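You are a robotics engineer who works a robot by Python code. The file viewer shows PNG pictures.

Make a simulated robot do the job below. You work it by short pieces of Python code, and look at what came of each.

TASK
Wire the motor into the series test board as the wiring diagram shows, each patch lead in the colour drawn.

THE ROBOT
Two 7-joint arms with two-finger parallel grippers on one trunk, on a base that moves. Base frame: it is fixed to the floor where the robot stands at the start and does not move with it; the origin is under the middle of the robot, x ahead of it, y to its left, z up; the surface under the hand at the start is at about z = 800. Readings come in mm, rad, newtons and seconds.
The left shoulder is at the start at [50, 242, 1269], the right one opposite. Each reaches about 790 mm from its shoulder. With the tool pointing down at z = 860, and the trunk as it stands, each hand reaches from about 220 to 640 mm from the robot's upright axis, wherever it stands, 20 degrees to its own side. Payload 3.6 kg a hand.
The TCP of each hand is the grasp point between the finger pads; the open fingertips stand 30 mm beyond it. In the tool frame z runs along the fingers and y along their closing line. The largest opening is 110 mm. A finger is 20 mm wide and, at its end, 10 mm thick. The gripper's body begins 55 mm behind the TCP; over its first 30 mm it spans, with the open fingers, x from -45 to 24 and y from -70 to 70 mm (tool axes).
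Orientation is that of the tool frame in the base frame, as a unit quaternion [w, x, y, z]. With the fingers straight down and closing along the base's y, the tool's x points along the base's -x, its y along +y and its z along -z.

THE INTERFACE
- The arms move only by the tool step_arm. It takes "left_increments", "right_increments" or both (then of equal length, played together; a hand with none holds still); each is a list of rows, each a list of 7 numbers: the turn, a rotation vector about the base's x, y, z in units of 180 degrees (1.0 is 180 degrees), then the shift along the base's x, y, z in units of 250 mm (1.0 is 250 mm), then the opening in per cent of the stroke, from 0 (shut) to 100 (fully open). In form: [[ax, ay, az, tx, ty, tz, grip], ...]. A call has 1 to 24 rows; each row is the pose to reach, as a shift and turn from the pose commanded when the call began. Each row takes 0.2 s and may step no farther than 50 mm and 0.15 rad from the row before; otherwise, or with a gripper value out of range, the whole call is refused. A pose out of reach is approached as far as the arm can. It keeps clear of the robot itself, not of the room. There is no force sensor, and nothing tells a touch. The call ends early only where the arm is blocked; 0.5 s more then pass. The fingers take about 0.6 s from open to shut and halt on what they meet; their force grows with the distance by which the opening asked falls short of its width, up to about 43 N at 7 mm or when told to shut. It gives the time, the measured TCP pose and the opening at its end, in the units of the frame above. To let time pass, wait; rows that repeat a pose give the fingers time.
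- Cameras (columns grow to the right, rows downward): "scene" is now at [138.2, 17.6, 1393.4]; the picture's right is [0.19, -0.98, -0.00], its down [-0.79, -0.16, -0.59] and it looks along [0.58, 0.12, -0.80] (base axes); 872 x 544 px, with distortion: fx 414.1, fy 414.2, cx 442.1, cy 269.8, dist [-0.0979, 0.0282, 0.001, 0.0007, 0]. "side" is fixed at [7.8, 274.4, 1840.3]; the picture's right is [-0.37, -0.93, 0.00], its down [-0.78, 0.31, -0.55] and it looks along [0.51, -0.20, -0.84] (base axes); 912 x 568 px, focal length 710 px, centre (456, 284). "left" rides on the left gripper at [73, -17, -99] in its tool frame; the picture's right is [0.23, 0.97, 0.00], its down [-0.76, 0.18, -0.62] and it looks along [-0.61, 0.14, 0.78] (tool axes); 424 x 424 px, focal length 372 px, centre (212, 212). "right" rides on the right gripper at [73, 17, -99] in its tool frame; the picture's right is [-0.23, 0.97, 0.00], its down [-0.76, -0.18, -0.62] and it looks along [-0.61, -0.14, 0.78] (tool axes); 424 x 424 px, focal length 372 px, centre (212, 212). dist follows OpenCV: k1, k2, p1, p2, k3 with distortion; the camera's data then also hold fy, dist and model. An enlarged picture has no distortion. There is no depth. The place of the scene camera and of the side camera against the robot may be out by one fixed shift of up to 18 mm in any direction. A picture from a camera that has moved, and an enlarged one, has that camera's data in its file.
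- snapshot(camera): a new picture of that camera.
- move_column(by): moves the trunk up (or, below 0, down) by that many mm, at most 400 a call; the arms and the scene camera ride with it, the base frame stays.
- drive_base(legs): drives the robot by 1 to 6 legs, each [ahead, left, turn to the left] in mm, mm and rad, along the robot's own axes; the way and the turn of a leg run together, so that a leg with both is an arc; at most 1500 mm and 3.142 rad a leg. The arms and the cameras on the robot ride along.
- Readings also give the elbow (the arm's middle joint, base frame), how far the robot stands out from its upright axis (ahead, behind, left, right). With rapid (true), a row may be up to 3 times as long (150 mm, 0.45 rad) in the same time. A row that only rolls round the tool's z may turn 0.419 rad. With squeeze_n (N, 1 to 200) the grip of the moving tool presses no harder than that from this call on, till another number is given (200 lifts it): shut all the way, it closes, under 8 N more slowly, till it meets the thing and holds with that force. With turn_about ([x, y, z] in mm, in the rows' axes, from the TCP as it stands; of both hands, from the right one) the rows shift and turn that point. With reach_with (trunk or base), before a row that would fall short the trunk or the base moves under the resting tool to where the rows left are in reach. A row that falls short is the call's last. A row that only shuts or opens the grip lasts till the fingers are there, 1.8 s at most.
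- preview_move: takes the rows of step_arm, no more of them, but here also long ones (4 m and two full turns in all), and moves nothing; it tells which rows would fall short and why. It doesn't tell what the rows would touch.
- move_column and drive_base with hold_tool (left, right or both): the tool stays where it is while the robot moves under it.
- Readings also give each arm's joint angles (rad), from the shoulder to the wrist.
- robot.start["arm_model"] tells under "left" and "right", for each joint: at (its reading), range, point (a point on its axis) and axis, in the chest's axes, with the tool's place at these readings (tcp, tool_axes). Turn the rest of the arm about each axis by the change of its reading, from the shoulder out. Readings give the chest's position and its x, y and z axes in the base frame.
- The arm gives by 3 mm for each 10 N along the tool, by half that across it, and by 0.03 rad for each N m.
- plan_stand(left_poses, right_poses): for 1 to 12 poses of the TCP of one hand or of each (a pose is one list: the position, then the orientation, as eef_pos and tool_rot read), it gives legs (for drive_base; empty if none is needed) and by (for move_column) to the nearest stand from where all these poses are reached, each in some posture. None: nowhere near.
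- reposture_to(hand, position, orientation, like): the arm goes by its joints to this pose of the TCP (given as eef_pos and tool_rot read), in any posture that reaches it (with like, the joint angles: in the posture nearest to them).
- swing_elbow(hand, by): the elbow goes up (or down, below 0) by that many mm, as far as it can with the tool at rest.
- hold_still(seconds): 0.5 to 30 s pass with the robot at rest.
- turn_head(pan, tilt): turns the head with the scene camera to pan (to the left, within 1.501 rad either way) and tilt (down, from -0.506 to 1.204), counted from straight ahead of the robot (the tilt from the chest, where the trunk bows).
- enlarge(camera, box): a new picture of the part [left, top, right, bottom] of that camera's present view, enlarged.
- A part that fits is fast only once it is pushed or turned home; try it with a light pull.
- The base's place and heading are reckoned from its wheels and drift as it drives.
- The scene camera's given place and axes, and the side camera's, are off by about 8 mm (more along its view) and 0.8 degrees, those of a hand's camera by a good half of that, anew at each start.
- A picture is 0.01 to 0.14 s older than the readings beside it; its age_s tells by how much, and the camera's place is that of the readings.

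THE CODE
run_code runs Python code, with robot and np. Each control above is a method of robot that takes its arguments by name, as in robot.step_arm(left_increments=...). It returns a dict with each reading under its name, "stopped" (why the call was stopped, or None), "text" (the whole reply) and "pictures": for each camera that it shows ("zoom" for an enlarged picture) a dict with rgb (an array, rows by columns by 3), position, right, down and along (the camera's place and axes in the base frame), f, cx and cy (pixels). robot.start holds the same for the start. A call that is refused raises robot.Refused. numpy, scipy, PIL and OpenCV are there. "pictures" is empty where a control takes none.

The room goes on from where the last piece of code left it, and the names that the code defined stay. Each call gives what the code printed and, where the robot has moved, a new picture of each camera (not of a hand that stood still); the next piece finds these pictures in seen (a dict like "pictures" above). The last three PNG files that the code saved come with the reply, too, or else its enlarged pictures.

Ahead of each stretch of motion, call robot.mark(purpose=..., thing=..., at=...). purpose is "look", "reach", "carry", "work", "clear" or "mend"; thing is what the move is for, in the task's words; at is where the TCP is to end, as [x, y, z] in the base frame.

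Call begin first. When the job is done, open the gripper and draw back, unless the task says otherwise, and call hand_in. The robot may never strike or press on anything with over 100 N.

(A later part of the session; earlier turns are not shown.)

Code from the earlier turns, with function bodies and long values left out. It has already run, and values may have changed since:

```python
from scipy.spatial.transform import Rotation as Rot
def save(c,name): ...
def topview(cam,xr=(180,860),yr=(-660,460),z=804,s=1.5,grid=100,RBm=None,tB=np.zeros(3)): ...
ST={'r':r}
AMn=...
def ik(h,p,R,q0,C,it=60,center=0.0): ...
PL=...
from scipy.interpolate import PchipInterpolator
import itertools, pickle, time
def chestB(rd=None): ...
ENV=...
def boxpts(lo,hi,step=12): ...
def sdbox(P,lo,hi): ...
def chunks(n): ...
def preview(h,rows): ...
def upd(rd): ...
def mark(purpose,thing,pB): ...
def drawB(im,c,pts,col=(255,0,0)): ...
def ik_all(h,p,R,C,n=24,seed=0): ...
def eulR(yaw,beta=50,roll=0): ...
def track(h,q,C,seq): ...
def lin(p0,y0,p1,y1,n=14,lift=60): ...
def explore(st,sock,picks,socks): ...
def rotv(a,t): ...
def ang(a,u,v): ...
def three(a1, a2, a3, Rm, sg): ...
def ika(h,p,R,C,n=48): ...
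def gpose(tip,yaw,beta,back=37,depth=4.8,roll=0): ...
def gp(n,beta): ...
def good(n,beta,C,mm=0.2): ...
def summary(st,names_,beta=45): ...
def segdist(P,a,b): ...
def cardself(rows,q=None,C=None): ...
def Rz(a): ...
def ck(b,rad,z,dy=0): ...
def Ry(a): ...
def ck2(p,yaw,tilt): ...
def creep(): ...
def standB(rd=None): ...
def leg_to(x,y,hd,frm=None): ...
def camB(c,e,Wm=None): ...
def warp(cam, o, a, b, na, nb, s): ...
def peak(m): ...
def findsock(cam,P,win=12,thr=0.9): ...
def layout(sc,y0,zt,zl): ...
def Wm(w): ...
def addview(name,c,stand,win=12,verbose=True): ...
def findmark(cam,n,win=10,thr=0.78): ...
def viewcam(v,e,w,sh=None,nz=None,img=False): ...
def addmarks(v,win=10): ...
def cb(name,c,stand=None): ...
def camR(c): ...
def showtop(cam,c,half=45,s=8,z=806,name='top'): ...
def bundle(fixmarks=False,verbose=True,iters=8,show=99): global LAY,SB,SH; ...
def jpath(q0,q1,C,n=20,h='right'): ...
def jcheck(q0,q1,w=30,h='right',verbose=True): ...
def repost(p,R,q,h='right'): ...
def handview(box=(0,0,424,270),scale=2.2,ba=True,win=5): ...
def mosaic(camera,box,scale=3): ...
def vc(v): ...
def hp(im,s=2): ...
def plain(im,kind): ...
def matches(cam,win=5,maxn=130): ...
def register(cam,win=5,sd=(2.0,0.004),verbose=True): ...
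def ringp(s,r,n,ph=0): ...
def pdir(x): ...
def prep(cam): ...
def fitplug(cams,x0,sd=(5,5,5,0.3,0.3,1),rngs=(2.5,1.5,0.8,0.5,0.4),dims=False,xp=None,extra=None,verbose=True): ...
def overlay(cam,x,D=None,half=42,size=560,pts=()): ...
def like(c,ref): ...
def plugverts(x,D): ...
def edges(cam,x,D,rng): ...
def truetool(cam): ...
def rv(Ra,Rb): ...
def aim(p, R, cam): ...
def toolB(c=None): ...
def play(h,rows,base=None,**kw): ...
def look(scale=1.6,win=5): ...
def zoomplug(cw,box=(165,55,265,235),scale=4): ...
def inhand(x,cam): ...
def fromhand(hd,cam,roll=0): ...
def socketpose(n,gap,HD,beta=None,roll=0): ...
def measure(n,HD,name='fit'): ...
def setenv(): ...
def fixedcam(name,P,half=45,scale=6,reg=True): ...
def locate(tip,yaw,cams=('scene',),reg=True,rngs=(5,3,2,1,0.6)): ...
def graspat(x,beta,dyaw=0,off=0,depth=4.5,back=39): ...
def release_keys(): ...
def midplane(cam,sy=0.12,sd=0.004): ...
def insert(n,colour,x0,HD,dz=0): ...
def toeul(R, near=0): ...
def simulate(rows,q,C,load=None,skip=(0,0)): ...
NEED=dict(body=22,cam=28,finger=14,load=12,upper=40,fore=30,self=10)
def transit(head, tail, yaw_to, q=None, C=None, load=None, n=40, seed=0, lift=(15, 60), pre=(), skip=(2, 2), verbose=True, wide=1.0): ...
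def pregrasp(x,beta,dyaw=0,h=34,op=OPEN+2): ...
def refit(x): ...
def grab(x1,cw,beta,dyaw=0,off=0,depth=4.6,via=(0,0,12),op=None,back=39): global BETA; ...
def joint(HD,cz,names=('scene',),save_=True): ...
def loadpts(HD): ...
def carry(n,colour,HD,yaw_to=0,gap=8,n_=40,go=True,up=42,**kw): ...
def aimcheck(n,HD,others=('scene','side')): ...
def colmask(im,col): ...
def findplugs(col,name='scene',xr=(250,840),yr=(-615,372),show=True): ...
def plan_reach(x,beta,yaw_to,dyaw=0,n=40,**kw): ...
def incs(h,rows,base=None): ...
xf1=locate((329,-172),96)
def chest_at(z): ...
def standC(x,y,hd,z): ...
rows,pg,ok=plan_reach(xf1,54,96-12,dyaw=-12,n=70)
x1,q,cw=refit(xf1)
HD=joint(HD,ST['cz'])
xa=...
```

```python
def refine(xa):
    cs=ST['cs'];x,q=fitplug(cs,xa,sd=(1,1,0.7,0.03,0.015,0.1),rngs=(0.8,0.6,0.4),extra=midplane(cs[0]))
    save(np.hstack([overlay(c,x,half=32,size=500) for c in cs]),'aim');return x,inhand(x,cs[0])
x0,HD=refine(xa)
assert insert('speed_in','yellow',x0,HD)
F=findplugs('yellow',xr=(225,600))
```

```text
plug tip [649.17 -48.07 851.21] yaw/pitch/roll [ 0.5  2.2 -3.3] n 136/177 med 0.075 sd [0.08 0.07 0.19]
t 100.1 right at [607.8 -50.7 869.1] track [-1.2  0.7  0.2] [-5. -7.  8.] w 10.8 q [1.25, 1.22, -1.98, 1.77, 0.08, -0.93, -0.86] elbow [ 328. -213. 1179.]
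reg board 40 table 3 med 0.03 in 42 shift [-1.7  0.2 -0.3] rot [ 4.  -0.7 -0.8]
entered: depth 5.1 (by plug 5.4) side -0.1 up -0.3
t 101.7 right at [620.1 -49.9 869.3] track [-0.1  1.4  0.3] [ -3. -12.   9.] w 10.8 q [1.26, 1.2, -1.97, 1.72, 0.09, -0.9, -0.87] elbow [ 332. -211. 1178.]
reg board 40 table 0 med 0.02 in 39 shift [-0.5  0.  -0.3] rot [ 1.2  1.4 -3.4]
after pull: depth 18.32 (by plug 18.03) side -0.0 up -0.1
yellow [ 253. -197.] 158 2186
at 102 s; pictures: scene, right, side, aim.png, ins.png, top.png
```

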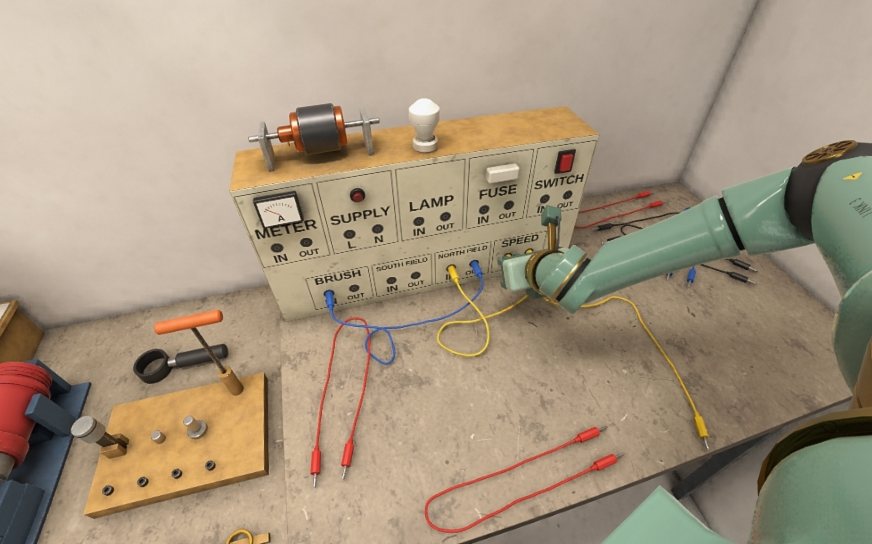

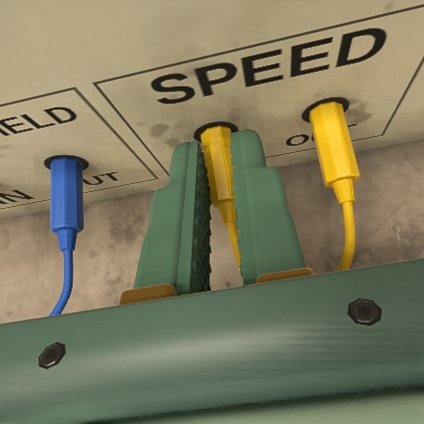

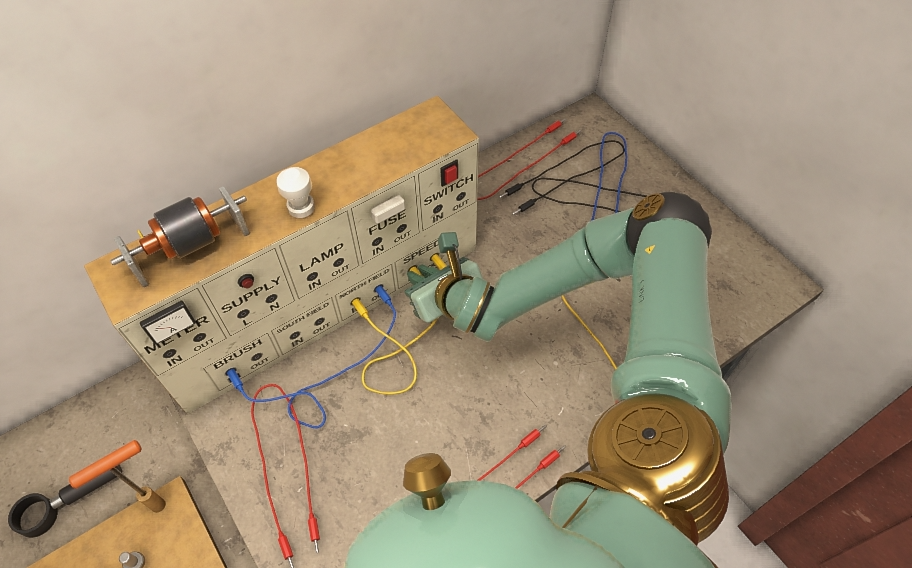

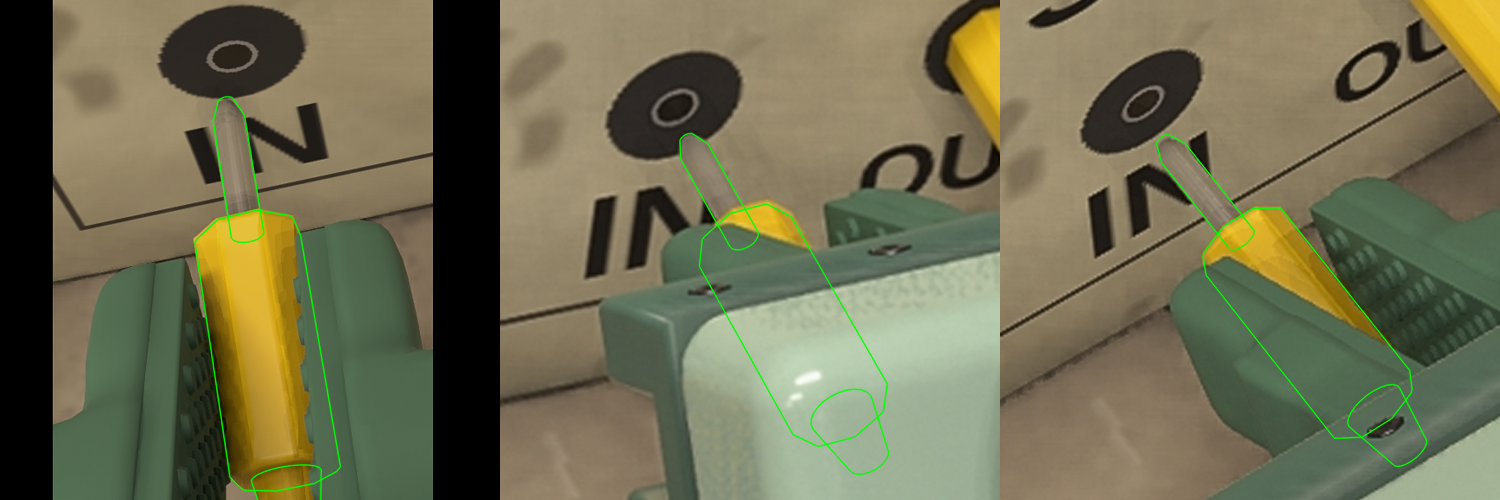

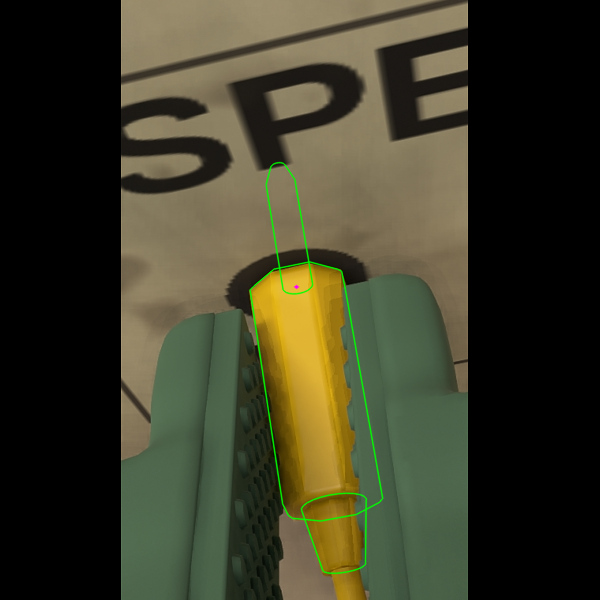

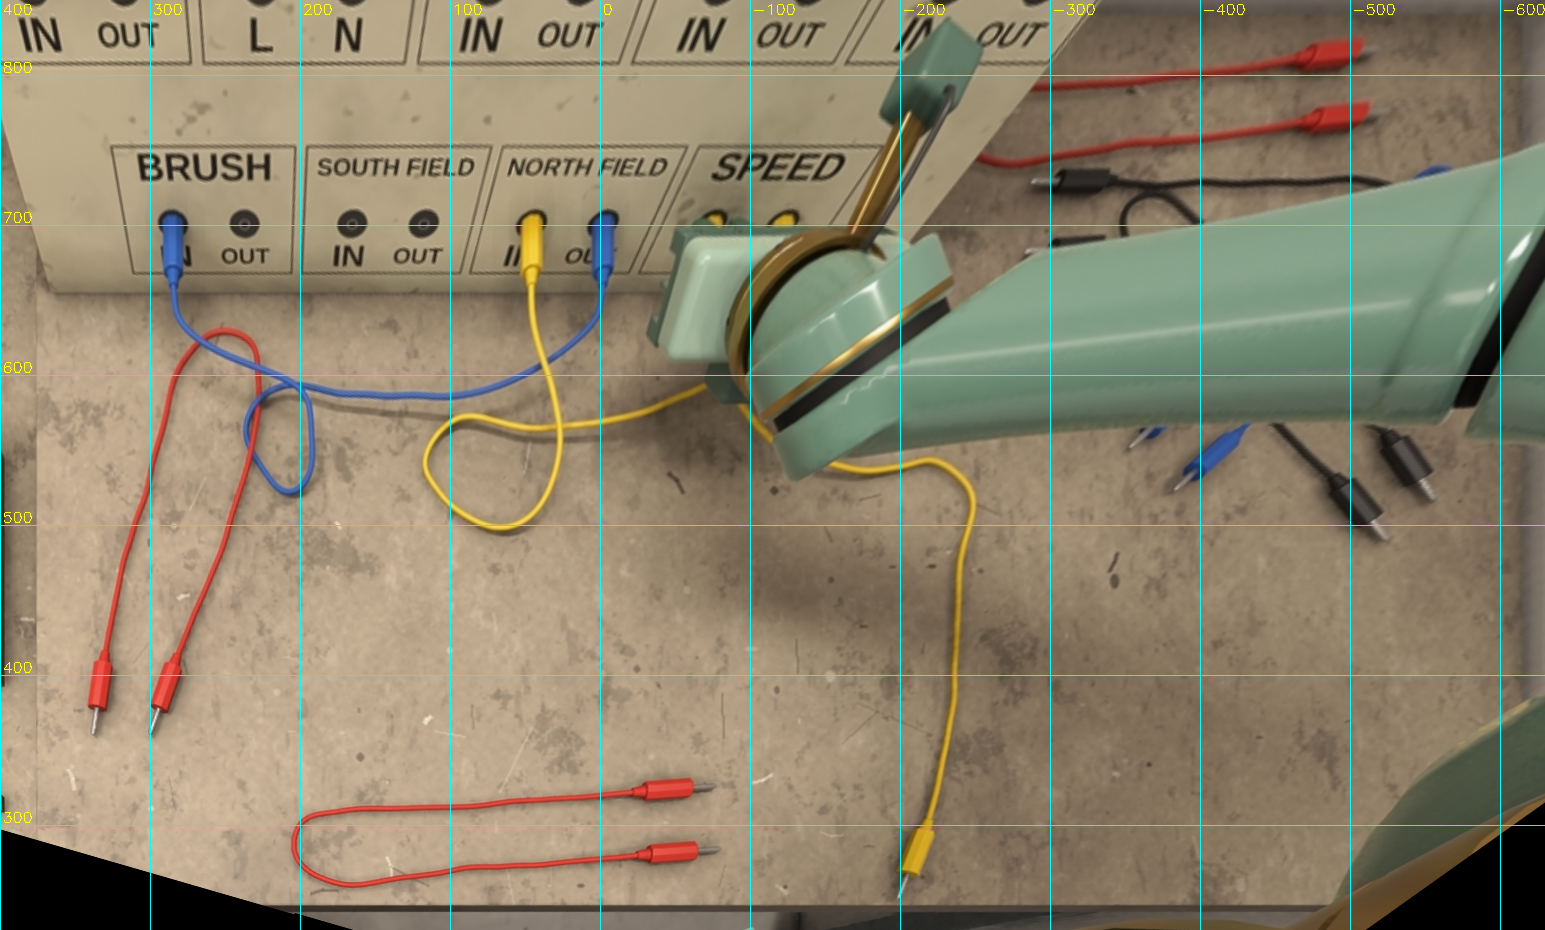

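```python
xn=locate(*F[0]);yw=np.degrees(xn[3])
rows,pg,ok=plan_reach(xn,45,yw-360,n=70)
```

```text
reg board 0 table 99 med 0.03 in 96 shift [0.  0.  0.3] rot [ 0.2  0.1 -0.2]
plug tip [ 250.58 -195.95  805.96] yaw/pitch/roll [158.2   0.6  -2.8] n 105/162 med 0.077 sd [0.07 0.15 0.2 ]
cost 34 rows 33 z [ 0.  0. 15.  0.  0.  0.]
 q [ 1.07  1.56 -1.87  1.47  2.58 -1.67  0.85] mg [1.65 1.01 0.59 0.52 0.28 0.61 2.06] dq 0.15 elbow [ 245. -271. 1221.] 
 {'body': (73.0, 'table', 30), 'cam': (61.3, 'fuse', 3), 'finger': (17.9, 'P_speed_in', 3), 'upper': (285.1, 'rightwall', 30), 'fore': (102.9, 'fuse', 19), 'self': (189.3, 'trunk', 7)}
every row is in reach
at grasp [ 1.01  1.47 -1.92  1.39  2.58 -1.56  0.75] 0.0
at 102 s; pictures: scene, side, loc.png
```

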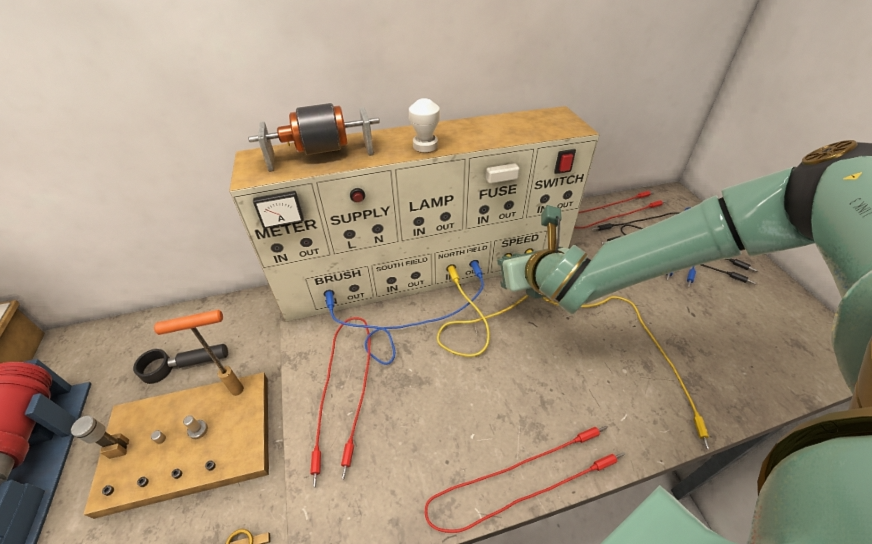

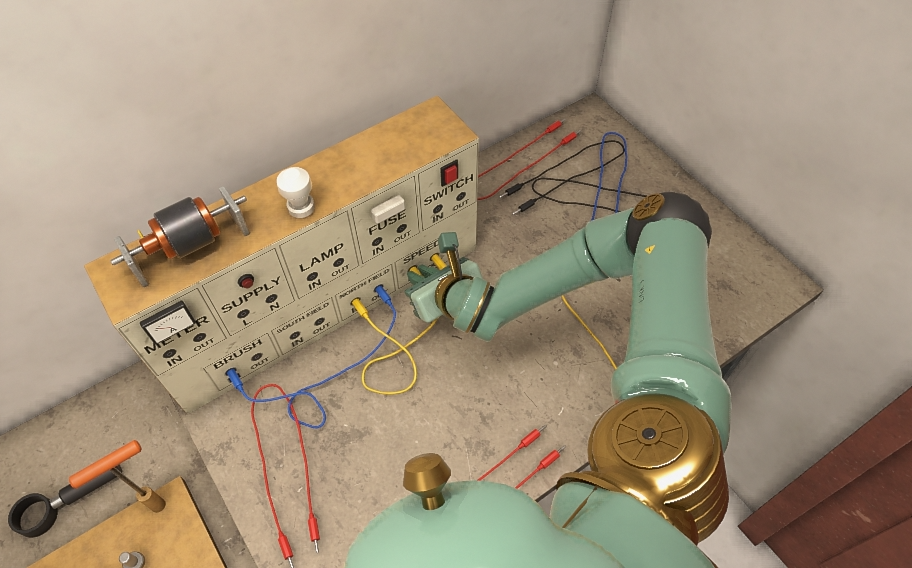

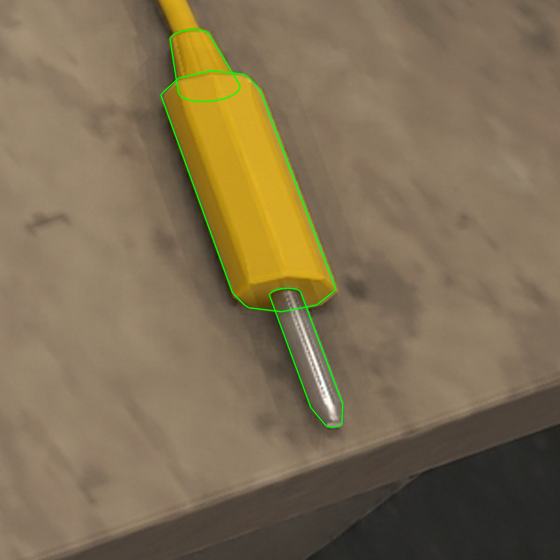

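```python
mark('reach','second plug of the second yellow patch lead',pg);assert play('right',rows)
x1,q,cw=refit(xn);assert q>70
HD=grab(x1,cw,45,depth=4.6);HD=joint(HD,ST['cz'])
assert 9.5<ST['r']['right_width']<12.5
ST['yaw']=-202
if carry('lamp_out','yellow',HD,up=50): x0,xa=aimcheck('lamp_out',HD)
```

```text
t 109.0 right at [ 304.3 -216.   862.6] track [-1.2  1.9 -1.2] [ 8.  7. 10.] w 27.8 q [0.98, 1.55, -1.78, 1.46, 2.58, -1.68, 0.84] elbow [ 246. -269. 1219.]
reg board 0 table 12 med 0.02 in 12 shift [ 1.6 -1.   0.3] rot [-0.8 -0.5 -2.4]
plug tip [ 250.3  -196.03  805.92] yaw/pitch/roll [158.6   0.1   2. ] n 127/144 med 0.029 sd [0.08 0.07 0.14]
true-cmd [ 0.5  0.9 -0.9]
t 110.8 right at [ 298.1 -215.9  829.8] track [-1.2  0.5 -0.8] [3. 7. 9.] w 10.5 q [0.91, 1.48, -1.81, 1.4, 2.56, -1.56, 0.77] elbow [ 256. -266. 1201.]
reg board 0 table 9 med 0.05 in 8 shift [0.6 0.9 0.2] rot [ 0.6  0.1 -0.3]
off [-1.1  0.5  0.3] lowest 801.7
plug tip [ 250.   -195.91  805.99] yaw/pitch/roll [158.6  -0.    0.4] n 91/103 med 0.043 sd [0.07 0.08 0.1 ]
plug tip [ 250.   -195.92  805.67] yaw/pitch/roll [158.7  -0.8   0.9] n 94/97 med 0.032 sd [0.13 0.08 0.47]
plug tip [ 250.01 -195.9   805.98] yaw/pitch/roll [158.6  -0.1   0.7] n 85/87 med 0.028 sd [0.1  0.08 0.24]
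flat True (array([19.942,  0.125, 53.952]), array([0.706, 0.001, 0.708]))
reg board 0 table 78 med 0.02 in 78 shift [0.1 0.1 0.3] rot [ 0.2  0.4 -0.1]
plug tip [ 250.13 -195.98  806.05] yaw/pitch/roll [158.7  -0.8   2.7] n 183/196 med 0.043 sd [0.04 0.07 0.18]
(array([19.894,  0.089, 53.804]), array([ 0.697, -0.001,  0.717]))
cost 34 rows 33 z [ 53.  -9.  29. -10.  -2.   0.]
 q [ 1.1   1.11 -1.31  2.06  0.88 -1.51 -1.28] mg [1.73 0.93 0.76 0.28 0.31 0.43 1.73] dq 0.14 elbow [ 347. -192. 1165.] 
 {'body': (58.8, 'fuse', 22), 'cam': (105.3, 'fuse', 24), 'finger': (68.2, 'fuse', 28), 'load': (50.7, 'board', 28), 'upper': (267.0, 'switch', 28), 'fore': (86.5, 'fuse', 12), 'self': (144.1, 'trunk', 28)}
every row is in reach
t 118.2 right at [598.7  71.3 991.9] track [ 0.8  0.4 -1.2] [ 1. -6.  6.] w 10.7 q [1.19, 1.12, -1.43, 2.06, 0.87, -1.47, -1.24] elbow [ 350. -193. 1176.]
reg board 80 table 18 med 0.04 in 96 shift [-2.7  0.1  0.5] rot [ 2.7  1.7 -3.2]
plug tip [648.43  71.36 969.  ] yaw/pitch/roll [-0.4  0.1  2.2] n 92/110 med 0.068 sd [0.13 0.08 0.41]
expected [648.41  71.74 969.48] [0.2 0.3] to socket [ 8.09 -0.5   0.14] true-cmd [-2.   0.8 -0.7]
reg board 69 table 87 med 0.03 in 151 shift [-0.1 -0.   0.1] rot [ 0.2 -0.1 -0. ]
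at 118 s; pictures: scene, right, side, fit.png, joint.png, aim.png
```

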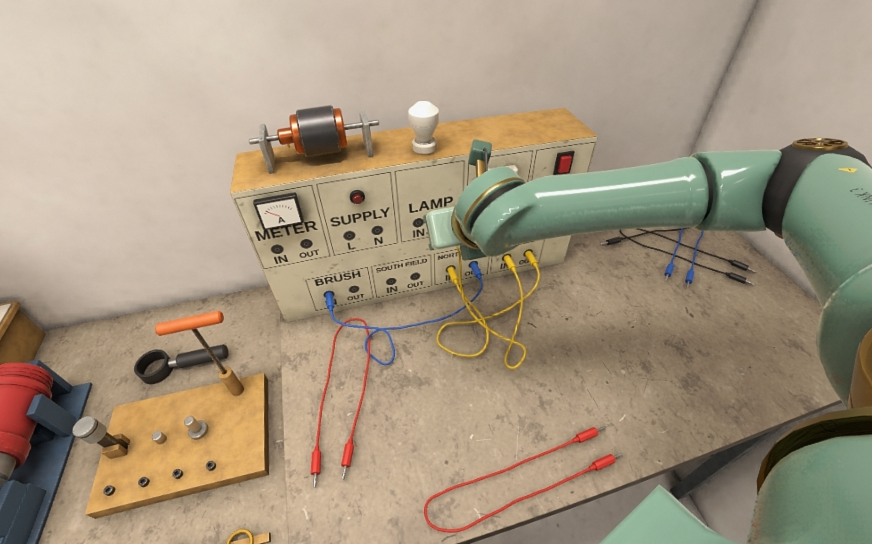

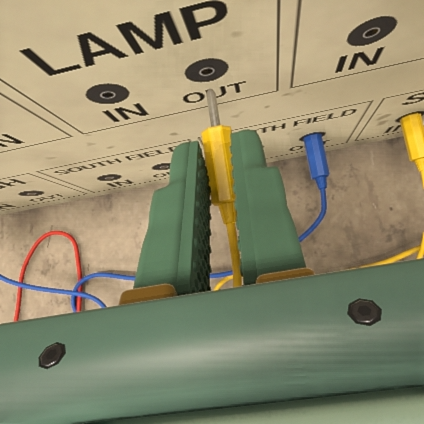

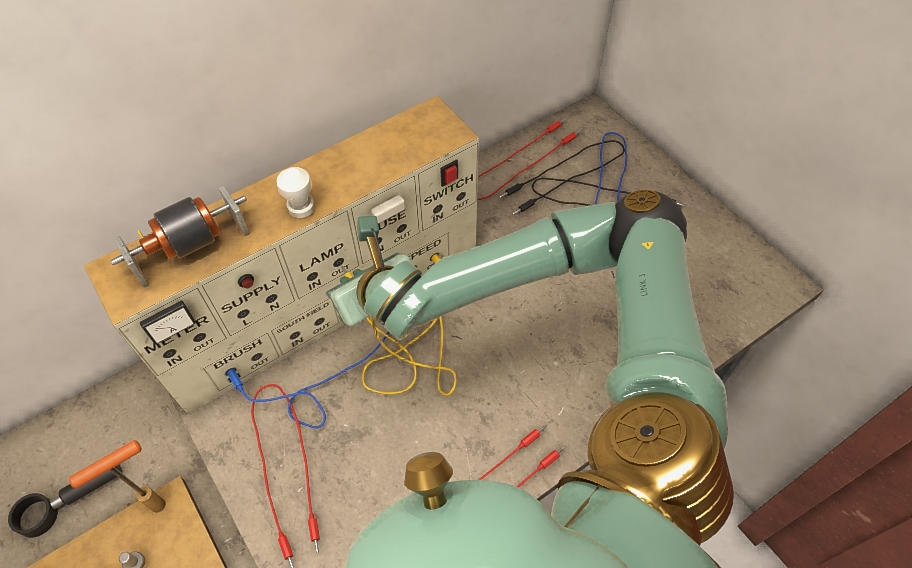

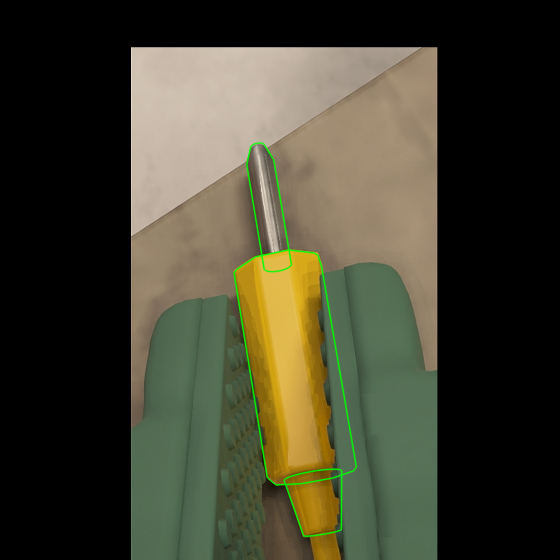

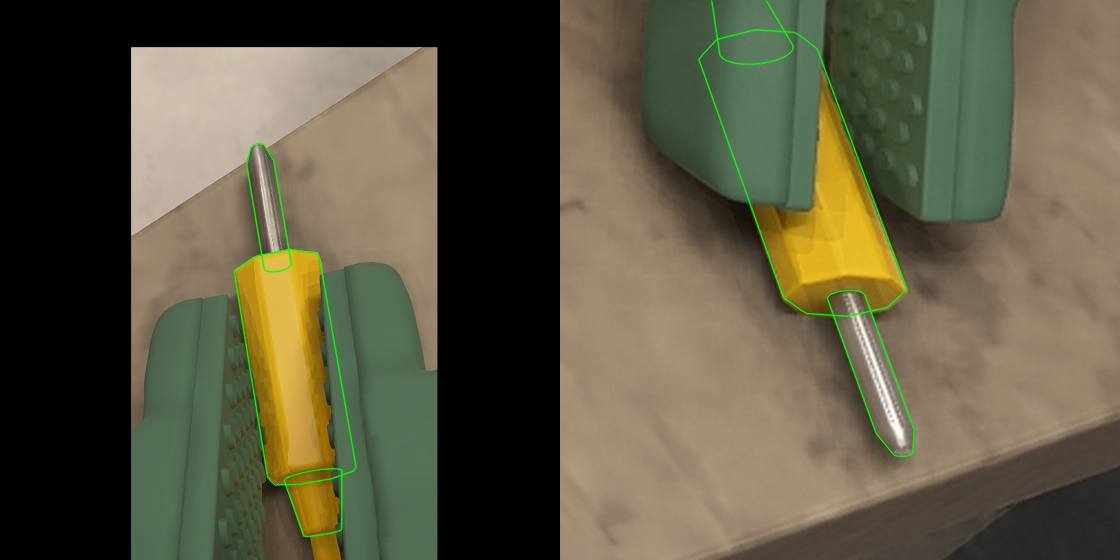

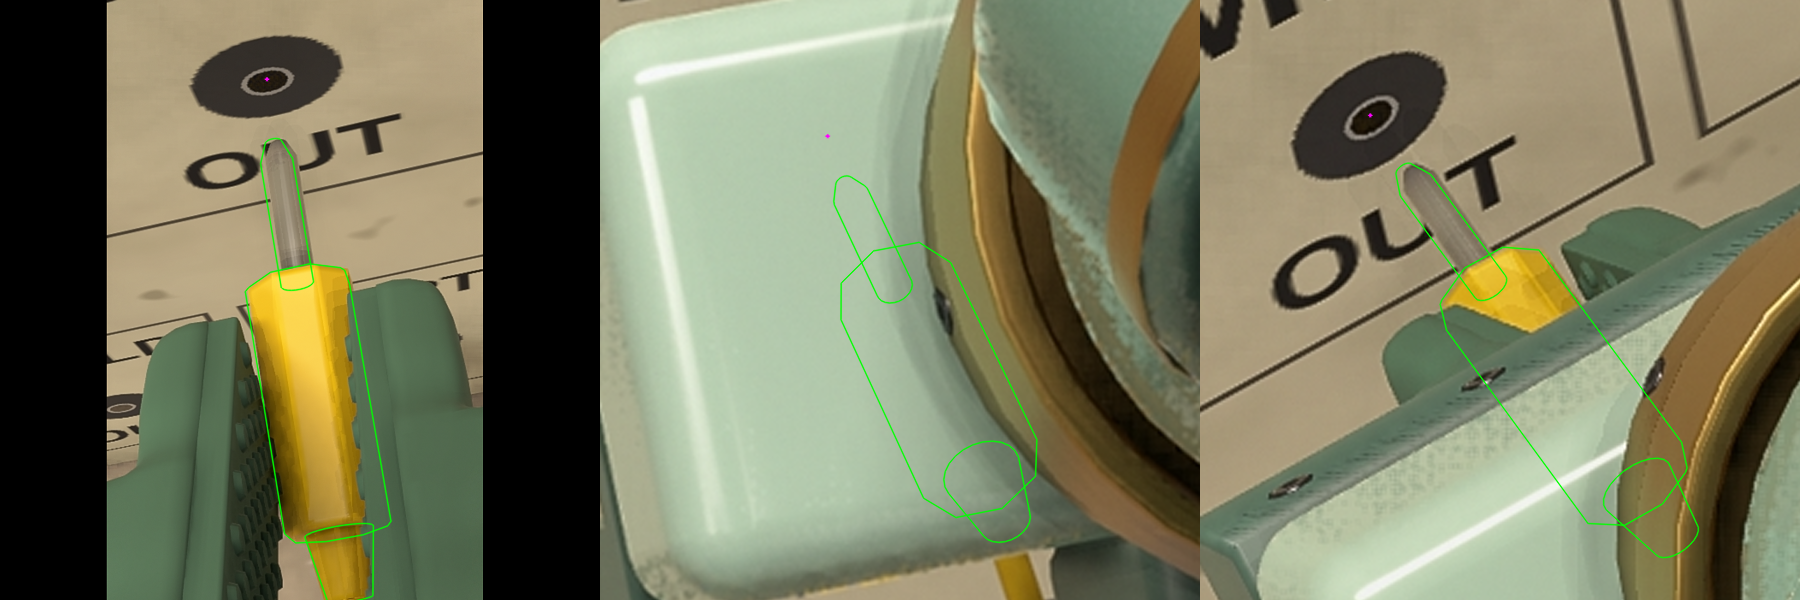

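```python
x0=(x0+xa)/2;x0[3:]=0
assert insert('lamp_out','yellow',x0,HD);creep()
summary((10,-90,50,1110),['south_out','sup_N','meter_out','lamp_in'],48)
for st in[(10,-110,45,1110),(20,-100,40,1080),(0,-110,55,1130)]: summary(st,['BR1','KA1','KB1','RC1','south_out','meter_in'],48)
```

```text
t 119.4 right at [609.9  71.5 992.1] track [-2.1  0.9 -1.5] [ 1. -8.  6.] w 10.5 q [1.2, 1.1, -1.43, 2.01, 0.87, -1.44, -1.28] elbow [ 351. -190. 1178.]
reg board 77 table 13 med 0.05 in 88 shift [-1.5 -0.4  0.4] rot [ 3.8  1.6 -3.3]
entered: depth 4.3 (by plug 4.3) side 0.4 up -0.0
t 121.2 right at [623.4  70.6 992.3] track [ 0.3 -0.  -1.2] [ 2. -6.  6.] w 10.5 q [1.21, 1.08, -1.42, 1.96, 0.87, -1.41, -1.32] elbow [ 359. -184. 1175.]
reg board 72 table 10 med 0.05 in 82 shift [-1.5  0.7  0.3] rot [ 2.3 -0.2 -3.4]
after pull: depth 18.08 (by plug 18.23) side 0.3 up 0.1
card shift px -1 1 0.92 t 121.2
(10, -90, 50, 1110) [ 256. -173. 1106.]
south_out  | m0.46 [1.1, 0.8, -1.1, 1.9, 1.2, -2.4, -0.5] z974-974 | m0.32 [1.1, 0.8, -1.1, 1.9, 2.5, 2.4, 0.8] z974-974
sup_N      | m0.48 [2.2, 0.6, -2.1, 1.8, 1.7, -1.9, -0.5] z1199-1248 | m0.29 [2.3, 0.6, -2.2, 1.8, -2.6, 1.8, 1.5] z1199-1248
meter_out  | m0.76 [1.9, 0.4, -1.7, 1.3, 1.6, -2.1, -0.7] z968-1236 | m0.41 [1.2, 0.0, -0.5, 1.3, 1.8, 2.4, 0.1] z968-1236
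lamp_in    | m0.22 [2.4, 0.7, -2.3, 2.0, 1.7, -1.8, -0.5] z1236-1236 | m0.22 [2.4, 0.7, -2.3, 2.0, -2.6, 1.8, 1.6] z1236-1236
(10, -110, 45, 1110) [ 247. -214. 1106.]
BR1        | m0.31 [-0.1, 1.9, -1.2, 1.2, -2.5, -1.8, 0.7] z1159-1162 | m0.27 [-0.1, 1.9, -1.2, 1.2, -0.5, 1.8, 2.7] z1153-1162
KA1        | m0.69 [1.1, 1.9, -1.6, 1.6, 2.1, -2.0, 0.3] z1060-1208 | m0.68 [0.8, 1.9, -1.4, 1.6, -2.2, 1.8, 2.2] z1106-1208
KB1        | m0.22 [-0.1, 1.6, -0.6, 0.9, -2.6, -1.5, 1.5] z1104-1104 | m0.48 [0.7, 1.6, -1.4, 0.9, -0.5, 1.5, -2.5] z1086-1104
RC1        | m0.81 [0.7, 1.2, -0.5, 0.8, 1.1, -1.9, -0.8] z972-1085 | m0.34 [1.6, 1.3, -2.0, 0.8, -2.5, 1.6, 1.5] z972-1085
south_out  | m0.67 [1.5, 0.7, -1.5, 1.8, 1.3, -2.2, -0.5] z976-1180 | m0.28 [1.2, 0.6, -1.2, 1.8, 2.6, 2.3, 0.8] z976-1180
meter_in   | m0.25 [1.8, -0.2, -1.5, 0.5, 1.3, -1.8, -1.1] z1071-1146 | m0.24 [1.9, -0.2, -1.9, 0.5, -2.6, 1.7, 1.0] z1071-1146
(20, -100, 40, 1080) [ 254. -220. 1076.]
BR1        | m0.32 [-0.2, 2.0, -1.0, 1.3, -2.5, -1.8, 0.7] z1153-1162 | m0.26 [-0.2, 2.0, -1.0, 1.3, -0.5, 1.8, 2.7] z1153-1162
KA1        | m0.69 [1.1, 1.9, -1.5, 1.7, 2.2, -2.2, 0.4] z1095-1206 | m0.64 [0.5, 1.9, -1.2, 1.7, -2.2, 1.9, 2.2] z1095-1206
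KB1        | m0.23 [-0.2, 1.8, -0.5, 1.0, -2.6, -1.5, 1.5] z1106-1106 | m0.65 [1.1, 1.6, -1.5, 1.0, -0.8, 1.5, -2.4] z1058-1106
RC1        | m0.94 [1.3, 1.3, -1.3, 1.0, 1.4, -1.9, -0.6] z974-1073 | m0.25 [1.9, 1.3, -2.3, 1.0, -2.5, 1.7, 1.5] z1060-1073
south_out  | m0.34 [2.1, 0.4, -2.2, 1.8, 1.5, -1.7, -0.4] z1149-1191 | m0.22 [2.2, 0.3, -2.3, 1.8, -2.6, 1.6, 1.8] z1149-1191
meter_in   | m0.10 [1.9, -0.3, -1.5, 0.4, 1.3, -1.8, -1.2] z1098-1102 | -                                                      
(0, -110, 55, 1130) [ 249. -176. 1127.]
BR1        | m0.76 [-0.3, 1.7, -1.4, 1.0, -2.1, -2.0, 0.6] z1137-1143 | m0.62 [-0.3, 1.7, -1.4, 1.0, -0.3, 2.0, 2.4] z1032-1143
KA1        | m0.65 [0.4, 1.9, -1.6, 1.5, 2.2, -1.3, -0.1] z1038-1208 | m0.65 [0.4, 1.9, -1.6, 1.5, -1.7, 1.3, 2.3] z1104-1208
KB1        | m0.19 [2.8, 2.0, -2.3, 0.6, 2.6, -2.0, 1.9] z1011-1025 | m0.20 [2.7, 2.0, -2.4, 0.6, -1.7, 2.0, -2.5] z1011-1032
RC1        | m0.66 [0.2, 1.2, 0.1, 0.7, 1.0, -1.7, -0.9] z1008-1092 | m0.59 [1.2, 1.5, -1.8, 0.7, -2.3, 1.4, 1.5] z1062-1092
south_out  | m0.61 [1.1, 0.9, -1.2, 1.9, 1.2, -2.2, -0.6] z985-1012 | m0.29 [1.0, 0.9, -1.0, 1.9, 2.6, 2.3, 0.8] z985-1012
meter_in   | m0.67 [1.7, 0.3, -1.5, 0.9, 1.3, -2.0, -0.9] z1012-1206 | m0.52 [1.4, 0.1, -0.7, 0.9, 2.3, 2.2, 0.5] z1012-1206
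at 121 s; pictures: scene, right, side, ins.png
```

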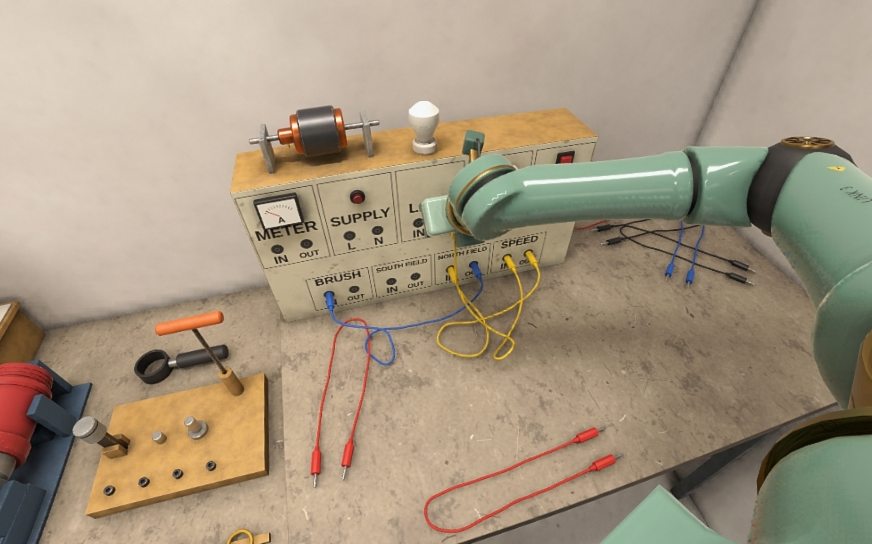

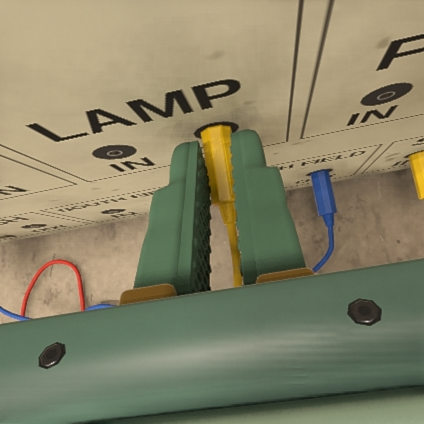

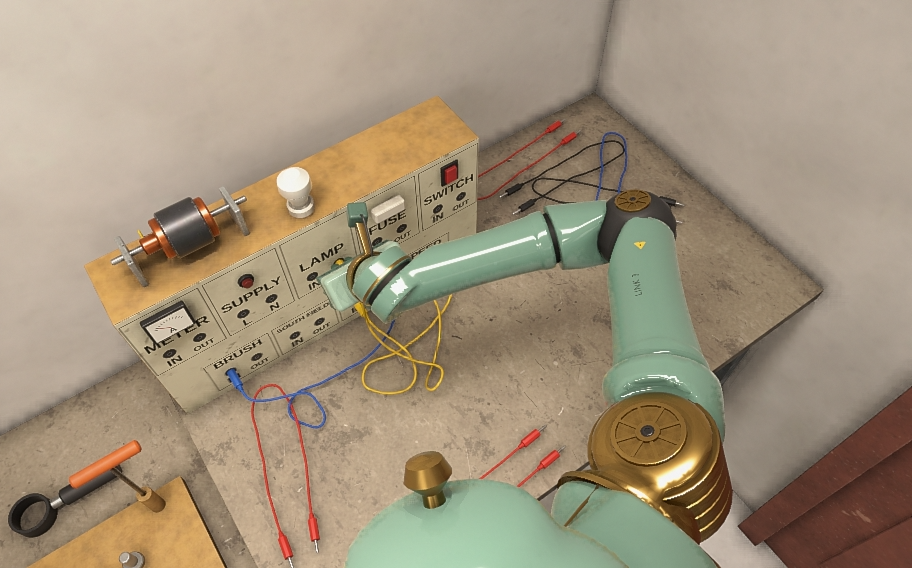

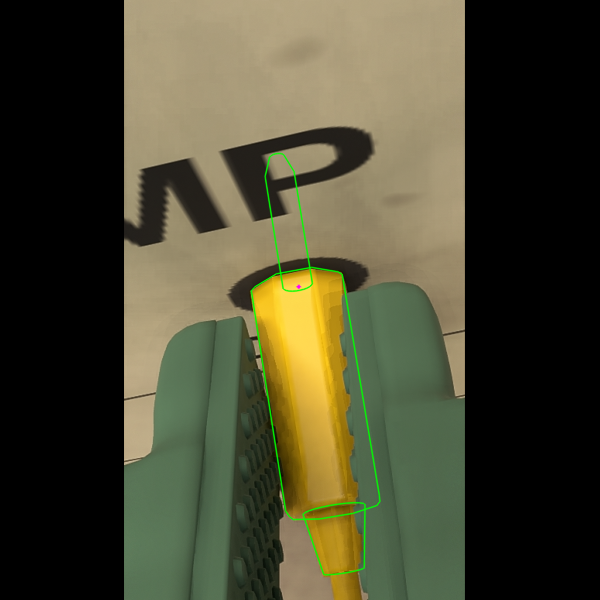

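```python
ENV['hang_lamp_out']=((570,20,850),(615,80,975))
def xplug(n): return np.array([PL[n][0],PL[n][1],806,np.radians(PL[n][2]),0,0])
HD0=(np.array([20,0.1,54.5]),np.array([0.669,0,0.743]))
def trial(st,pick,sock,beta=48,dyaw=0,yaw=None,n=40,q0=None):
    C=standC(*st);ps,Rs=socketpose(sock,-18,HD0,48)
    if q0 is None:
        Q,E,M=ika('right',ps,Rs,C);k=(Q[:,5]<0)&(Q[:,2]<-1)&(Q[:,0]>0.6);q0=Q[k][np.argmin(np.abs(Q[k][:,2]+1.85))]
    x=xplug(pick);pg,tail=pregrasp(x,beta,dyaw);head=[(ps,Rs,24),(ps+[-22,0,30],Rs,24,0.7)]
    rows,r=transit(head,tail[1:],(yaw or PL[pick][2])+dyaw,q=q0,C=C,n=n,verbose=False)
    if r is None: print(st,pick,'FAIL');return
    q,e,_=ik('right',pg,tail[1][1],r['q'],C);bad={k:v for k,v in r['cl'].items() if v[0]<NEED[k]}
    print(st,sock,pick,'rows',len(rows),'mg %.2f j%d'%(r['mg'].min(),r['mg'].argmin()+1),'dq %.2f'%r['dq'],q.round(1),round(e,1),bad)
t0=time.time()
for st in[(0,-105,52,1115),(-5,-90,58,1100)]:
    trial(st,'BR2','south_in',52);trial(st,'KB2','south_in',50);trial(st,'KB1','south_out',50);trial(st,'KA2','meter_in',45);trial(st,'RC2','meter_out',48);trial(st,'RC1','lamp_in',48)
print(time.time()-t0)
```

```text
(0, -105, 52, 1115) BR2 FAIL
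(0, -105, 52, 1115) south_in KB2 rows 27 mg 0.02 j3 dq 0.74 [ 1.   1.8 -2.   1.  -2.5 -1.5  1.3] 0.0 {'finger': (4.0, 'hang_lamp_out', 14), 'upper': (32.3, 'switch', 11)}
(0, -105, 52, 1115) south_out KB1 rows 23 mg 0.14 j4 dq 0.54 [ 1.1  1.6 -2.2  0.6 -2.2 -1.8  1.4] 0.0 {'body': (-2.4, 'hang_lamp_out', 2), 'finger': (-22.3, 'hang_lamp_out', 8), 'upper': (28.0, 'switch', 4)}
(0, -105, 52, 1115) meter_in KA2 rows 30 mg 0.22 j4 dq 0.15 [ 2.   2.2 -2.1  1.7  2.1 -2.6  0.6] 0.1 {}
(0, -105, 52, 1115) meter_out RC2 rows 27 mg 0.20 j4 dq 0.19 [ 1.9  1.7 -2.3  1.1  1.5 -1.6 -0.6] 0.1 {}
(0, -105, 52, 1115) lamp_in RC1 rows 21 mg 0.28 j3 dq 0.15 [ 1.7  1.4 -2.3  0.8  1.7 -1.4 -0.8] 0.0 {'body': (-20.3, 'backwall', 18), 'finger': (-53.5, 'board', 8), 'fore': (4.3, 'backwall', 18)}
(-5, -90, 58, 1100) BR2 FAIL
(-5, -90, 58, 1100) south_in KB2 rows 18 mg 0.02 j4 dq 0.46 [ 2.   2.1 -2.2  0.8 -1.1  1.8 -2.6] 0.0 {'body': (-14.9, 'hang_lamp_out', 4), 'finger': (-21.4, 'hang_lamp_out', 6), 'upper': (19.0, 'switch', 3), 'fore': (26.0, 'switch', 3)}
(-5, -90, 58, 1100) south_out KB1 rows 26 mg 0.02 j3 dq 0.65 [ 0.3  1.4 -2.5  0.2 -0.7 -2.4  1.7] 17.1 {'body': (-3.2, 'hang_lamp_out', 2), 'finger': (-22.2, 'hang_lamp_out', 8), 'upper': (20.6, 'switch', 4), 'fore': (27.6, 'switch', 4)}
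(-5, -90, 58, 1100) meter_in KA2 rows 30 mg 0.12 j2 dq 0.15 [ 2.   2.4 -2.   1.7  2.  -2.6  0.5] 0.1 {}
(-5, -90, 58, 1100) meter_out RC2 rows 26 mg 0.34 j2 dq 0.16 [ 2.6  2.  -2.3  1.1  1.  -1.9 -0.9] 0.1 {'body': (-0.6, 'board', 15), 'cam': (24.8, 'lamp', 6), 'finger': (-29.7, 'board', 13)}
(-5, -90, 58, 1100) lamp_in RC1 rows 22 mg 0.27 j3 dq 0.14 [ 1.8  1.6 -2.4  0.7  1.7 -1.3 -0.9] 0.0 {'body': (-21.1, 'backwall', 19), 'cam': (22.9, 'lamp', 4), 'finger': (-53.5, 'board', 8), 'fore': (4.2, 'backwall', 19)}
119.56447672843933
at 121 s; pictures: none, as the robot has not moved
```

```python
mR=AMn['right'];KK=[np.array([[0,-a[2],a[1]],[a[2],0,-a[0]],[-a[1],a[0],0]]) for a in mR['ax']];KK=np.array(KK);KK2=KK@KK;RG=mR['rg'];MID=RG.mean(1);HW=(RG[:,1]-RG[:,0])/2
def fkN(Q,C):
    N=len(Q);R=np.tile(C[:3,:3],(N,1,1));t=np.tile(C[:3,3],(N,1));pts=np.empty((N,7,3));axs=np.empty((N,7,3));D=Q-mR['at']
    for i in range(7):
        pts[:,i]=R@mR['pt'][i]+t;axs[:,i]=R@mR['ax'][i];R=R@(np.eye(3)+np.sin(D[:,i])[:,None,None]*KK[i]+(1-np.cos(D[:,i]))[:,None,None]*KK2[i]);t=pts[:,i]-R@mR['pt'][i]
    return R@mR['tcp']+t,R@mR['R'],pts,axs
def stepN(Q,P,R,C,it=3):
    for k in range(it+1):
        pp,RR,pts,axs=fkN(Q,C);e=np.hstack([(P-pp)/300,0.5*np.cross(RR,R,axis=1).sum(2)])
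        if k==it: break
        J=np.concatenate([np.cross(axs,pp[:,None]-pts)/300,axs],2).transpose(0,2,1);u=(Q-MID)/HW;w=1/(1+750*np.clip(np.abs(u)-0.8,0,1)**2);Jw=J*w[:,None]
        dq=(Jw.transpose(0,2,1)@np.linalg.solve(J@Jw.transpose(0,2,1)+1e-4*np.eye(6),e[...,None]))[...,0];dq*=np.minimum(1,0.4/np.maximum(np.abs(dq).max(1),1e-9))[:,None]
        Q=np.clip(Q+dq,RG[:,0]+0.02,RG[:,1]-0.02)
    return Q,np.linalg.norm(e,axis=1)*300,pts
def eulN(E):
    y,b,r=np.radians(E).T;G=np.zeros((len(E),3,3));G[:,0,0]=np.cos(b);G[:,2,0]=np.sin(b);G[:,1,1]=-1;G[:,0,2]=np.sin(b);G[:,2,2]=-np.cos(b)
    return Rot.from_euler('xz',np.stack([r,y],1)).as_matrix()@G
HS=np.vstack([boxpts((-24,-61,-100),(24,61,-55),48),boxpts((-45,-28,-100),(-45,28,-55),60),[[46*np.cos(a),46*np.sin(a),-125] for a in np.arange(6)*1.047],[[80,17,-108]],boxpts((-10,-24,-20),(10,24,30),50),[[20,0,55]]])
HR=np.r_[np.full(len(HS)-10,20.),[48],np.full(8,13.),[13]]
def optpath(head,tail,yaw_to,q=None,C=None,init=None,K=3,gens=28,pop=56,seed=0,load=False,pre=(),verbose=True,zmin=865,maxlen=None):
    q=np.array(ST['r']['right_joint angles'] if q is None else q);C=chestB() if C is None else C;rng=np.random.default_rng(seed);Ci=np.linalg.inv(C)
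    e0=toeul(head[0][1]);A=np.array([np.r_[k[0],toeul(k[1],e0[0])] for k in head]);B_=np.array([np.r_[k[0],toeul(k[1],yaw_to)] for k in tail])
    m=np.array([A[-1]+(B_[0]-A[-1])*s for s in np.arange(1,K+1)/(K+1)])
    if init is not None: m[:,:3]=init
    LO=np.array([b[0] for b in ENV.values()],float);HI=np.array([b[1] for b in ENV.values()],float);hs=HS if load else HS[:-1];hr=HR if load else HR[:-1];NS_=30
    def paths(Z):
        out=[];Ls=[]
        for z in Z:
            Kp=np.vstack([A,z.reshape(K,6),B_]);d=np.diff(Kp,axis=0);dt=np.maximum(np.maximum(np.linalg.norm(d[:,:3],axis=1)/42,np.linalg.norm(d[:,3:],axis=1)/7.7),0.3);T=np.r_[0,np.cumsum(dt)]
            out.append(PchipInterpolator(T,Kp)(np.r_[np.linspace(0,T[len(A)-1],3)[1:-1],np.linspace(T[len(A)-1],T[-len(B_)],NS_-2),T[-1]]));Ls.append(T[-1]+0.004*np.linalg.norm(d[:,:3],axis=1).sum()+0.02*np.abs(d[:,3:]).sum())
        return np.array(out),np.array(Ls)
    def cost(Z):
        X,L=paths(Z);N=len(Z);Q=np.tile(q,(N,1));c=L.copy();mg=np.full((N,7),9.);dqm=np.zeros(N)
        for i in range(NS_):
            R=eulN(X[:,i,3:]);P=X[:,i,:3];Q2,e,pts=stepN(Q,P,R,C);dq=np.abs(Q2-Q).max(1)/(L/NS_);dqm=np.maximum(dqm,dq);Q=Q2;mg=np.minimum(mg,np.minimum(Q-RG[:,0],RG[:,1]-Q));c+=np.clip(e-1,0,60)*0.3
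            S=np.concatenate([pts[:,1:2]+(pts[:,3:4]-pts[:,1:2])*np.linspace(.3,1,4)[:,None],pts[:,3:4]+(pts[:,5:6]-pts[:,3:4])*np.linspace(.2,1,5)[:,None],hs@R.transpose(0,2,1)+P[:,None]],1);rad=np.r_[np.full(4,92.),np.full(5,82.),hr]
            qq=np.maximum(LO-S[:,:,None],S[:,:,None]-HI);d=(np.sqrt((np.maximum(qq,0)**2).sum(-1))+np.minimum(qq.max(-1),0)).min(2)
            v=np.clip(rad-d,0,None)
            c+=0.25*v[:,:9].max(1)+(0.35*v[:,9:].max(1) if 1<i<NS_-2 else 0)+(0.05*np.clip(zmin-P[:,2],0,None) if 1<i<NS_-2 else 0)
            Sc=S[:,6:]@Ci[:3,:3].T+Ci[:3,3];c+=0.2*np.clip(55-sdbox(Sc,(-130,-190,-700),(140,190,330)).min(1),0,None)
        return c+70*np.clip(0.25-mg,0,1).sum(1)+40*np.clip(dqm-0.3,0,None)
    mu=m.ravel();sg=np.tile([45,45,35,16,14,10.],K);best=(cost(mu[None])[0],mu.copy());ne=pop//5;wt=np.log(ne+0.5)-np.log(np.arange(1,ne+1));wt/=wt.sum()
    for g_ in range(gens):
        Z=mu+rng.normal(size=(pop,len(mu)))*sg;Z[0]=best[1];Z[1]=mu;c=cost(Z);o=np.argsort(c)[:ne]
        if c[o[0]]<best[0]: best=(c[o[0]],Z[o[0]].copy())
        sg=0.72*sg+0.28*np.sqrt(wt@(Z[o]-mu)**2)*1.05;mu=wt@Z[o]
    Kp=np.vstack([A,best[1].reshape(K,6),B_]);g0,g1=head[-1][2],tail[0][2];G=np.r_[[k[2] for k in head],np.linspace(g0,g1,K+2)[1:-1],[k[2] for k in tail]]
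    d=np.diff(Kp,axis=0);dt=np.maximum(np.maximum(np.linalg.norm(d[:,:3],axis=1)/42,np.linalg.norm(d[:,3:],axis=1)/7.7),0.3);T=np.r_[0,np.cumsum(dt)];f=PchipInterpolator(T,np.c_[Kp,G])
    sp=np.r_[[k[3] if len(k)>3 else 1 for k in head[1:]],np.ones(K+1),[k[3] if len(k)>3 else 1 for k in tail[1:]]]
    ts=np.linspace(0,T[-1],500);X=f(ts);Rs=Rot.from_matrix(eulN(X[:,3:6]));cc=np.maximum(np.maximum(np.linalg.norm(np.diff(X[:,:3],axis=0),axis=1)/47,(Rs[1:]*Rs[:-1].inv()).magnitude()/0.143),0.8*ts[1])/sp[np.clip(np.searchsorted(T,ts[1:])-1,0,len(sp)-1)]
    cs=np.r_[0,np.cumsum(cc)];L=cs[-1];e=min(2.,L);n=int(np.ceil(L+e));tt=np.arange(1,n+1)/n*(L+e);ss=np.where(tt<e,tt**2/(2*e),np.where(tt>L,L-(L+e-tt)**2/(2*e),tt-e/2));X=f(np.interp(ss,cs,ts))
    rows=list(pre)+[(x[:3],R,x[6]) for x,R in zip(X,eulN(X[:,3:6]))];r=simulate(rows,q,C,loadpts(HD0) if load else None,(2+len(pre),3))
    if verbose:
        print('cost %.0f rows %d'%(best[0],len(rows)),best[1].reshape(K,6).round().astype(int).tolist())
        if r: print('   q',r['q'].round(2),'mg %.2f j%d'%(r['mg'].min(),r['mg'].argmin()+1),'dq %.2f'%r['dq'],'err %.1f'%r['err'],'elbow',r['elbow'].round(),{k:v for k,v in r['cl'].items() if v[0]<NEED[k]+5})
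        else: print('   FAIL')
    return rows,r
def trial(st,pick,sock,beta=48,dyaw=0,yaw=None,q3=-1.85,**kw):
    C=standC(*st);ps,Rs=socketpose(sock,-18,HD0,48);Q,E,M=ika('right',ps,Rs,C,96);k=(Q[:,5]<0)&(Q[:,2]<-1)&(Q[:,0]>0.6);q0=Q[k][np.argmin(np.abs(Q[k][:,2]-q3))]
    pg,tail=pregrasp(xplug(pick),beta,dyaw);head=[(ps,Rs,24),(ps+[-22,0,30],Rs,24,0.7)];print(st,sock,pick,q0.round(1))
    return optpath(head,tail,(yaw or PL[pick][2])+dyaw,q=q0,C=C,init=[(490,30,960),(490,-180,960),(580,-330,930)],**kw)
t0=time.time();st=(-8,-75,46,1105)
trial(st,'BR2','south_in',52);print(time.time()-t0);trial(st,'KB2','south_in',50);trial(st,'RC2','meter_out',48)
```

```text
(-8, -75, 46, 1105) south_in BR2 [ 1.8  0.6 -1.9  1.7  1.4 -1.9 -0.5]
cost 40 rows 33 [[490, 178, 867, 84, 72, 9], [506, -138, 899, 81, 87, 4], [594, -281, 952, 107, 59, 4]]
   q [ 0.6   1.64 -1.37  0.7  -2.54 -2.48  1.34] mg 0.22 j6 dq 0.35 err 0.1 elbow [ 463. -386. 1097.] {'body': (18.9, 'hang_lamp_out', 16), 'cam': (31.0, 'hang_lamp_out', 14), 'upper': (38.5, 'switch', 6)}
16.683898210525513
(-8, -75, 46, 1105) south_in KB2 [ 1.8  0.6 -1.9  1.7  1.4 -1.9 -0.5]
cost 34 rows 28 [[475, 159, 866, 70, 54, 15], [545, -158, 878, 88, 71, 15], [671, -320, 870, 89, 56, 6]]
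   q [ 1.52  1.79 -1.95  0.95 -0.75  1.67 -2.53] mg 0.21 j4 dq 0.24 err 0.1 elbow [ 425. -421. 1101.] {'body': (16.3, 'hang_lamp_out', 14), 'cam': (21.4, 'hang_lamp_out', 14), 'upper': (38.2, 'switch', 6)}
(-8, -75, 46, 1105) meter_out RC2 [ 1.9  0.3 -1.8  1.2  1.6 -1.9 -0.8]
cost 29 rows 24 [[529, 67, 967, -13, 9, -1], [545, -111, 932, -43, 9, -4], [651, -330, 934, -73, 27, 5]]
   q [ 2.07  1.56 -2.3   1.08  1.48 -1.73 -0.65] mg 0.26 j3 dq 0.24 err 0.1 elbow [ 477. -369. 1090.] {'body': (20.2, 'hang_lamp_out', 10), 'cam': (29.8, 'fuse', 9), 'finger': (16.1, 'hang_lamp_out', 9), 'fore': (32.3, 'board', 17)}
at 121 s; pictures: none, as the robot has not moved
```

```python
import inspect, types
names=[k for k,v in globals().items() if isinstance(v,types.FunctionType)]
sc=mosaic('scene',[0,0,872,544],1.6);save(sc,'scene')
sd_=mosaic('side',[100,0,912,568],1.7);save(sd_,'side')
save(topview(cb('side',sd_),RBm=np.eye(3)),'top')
```

```text
at 121 s; pictures: scene.png, side.png, top.png
```

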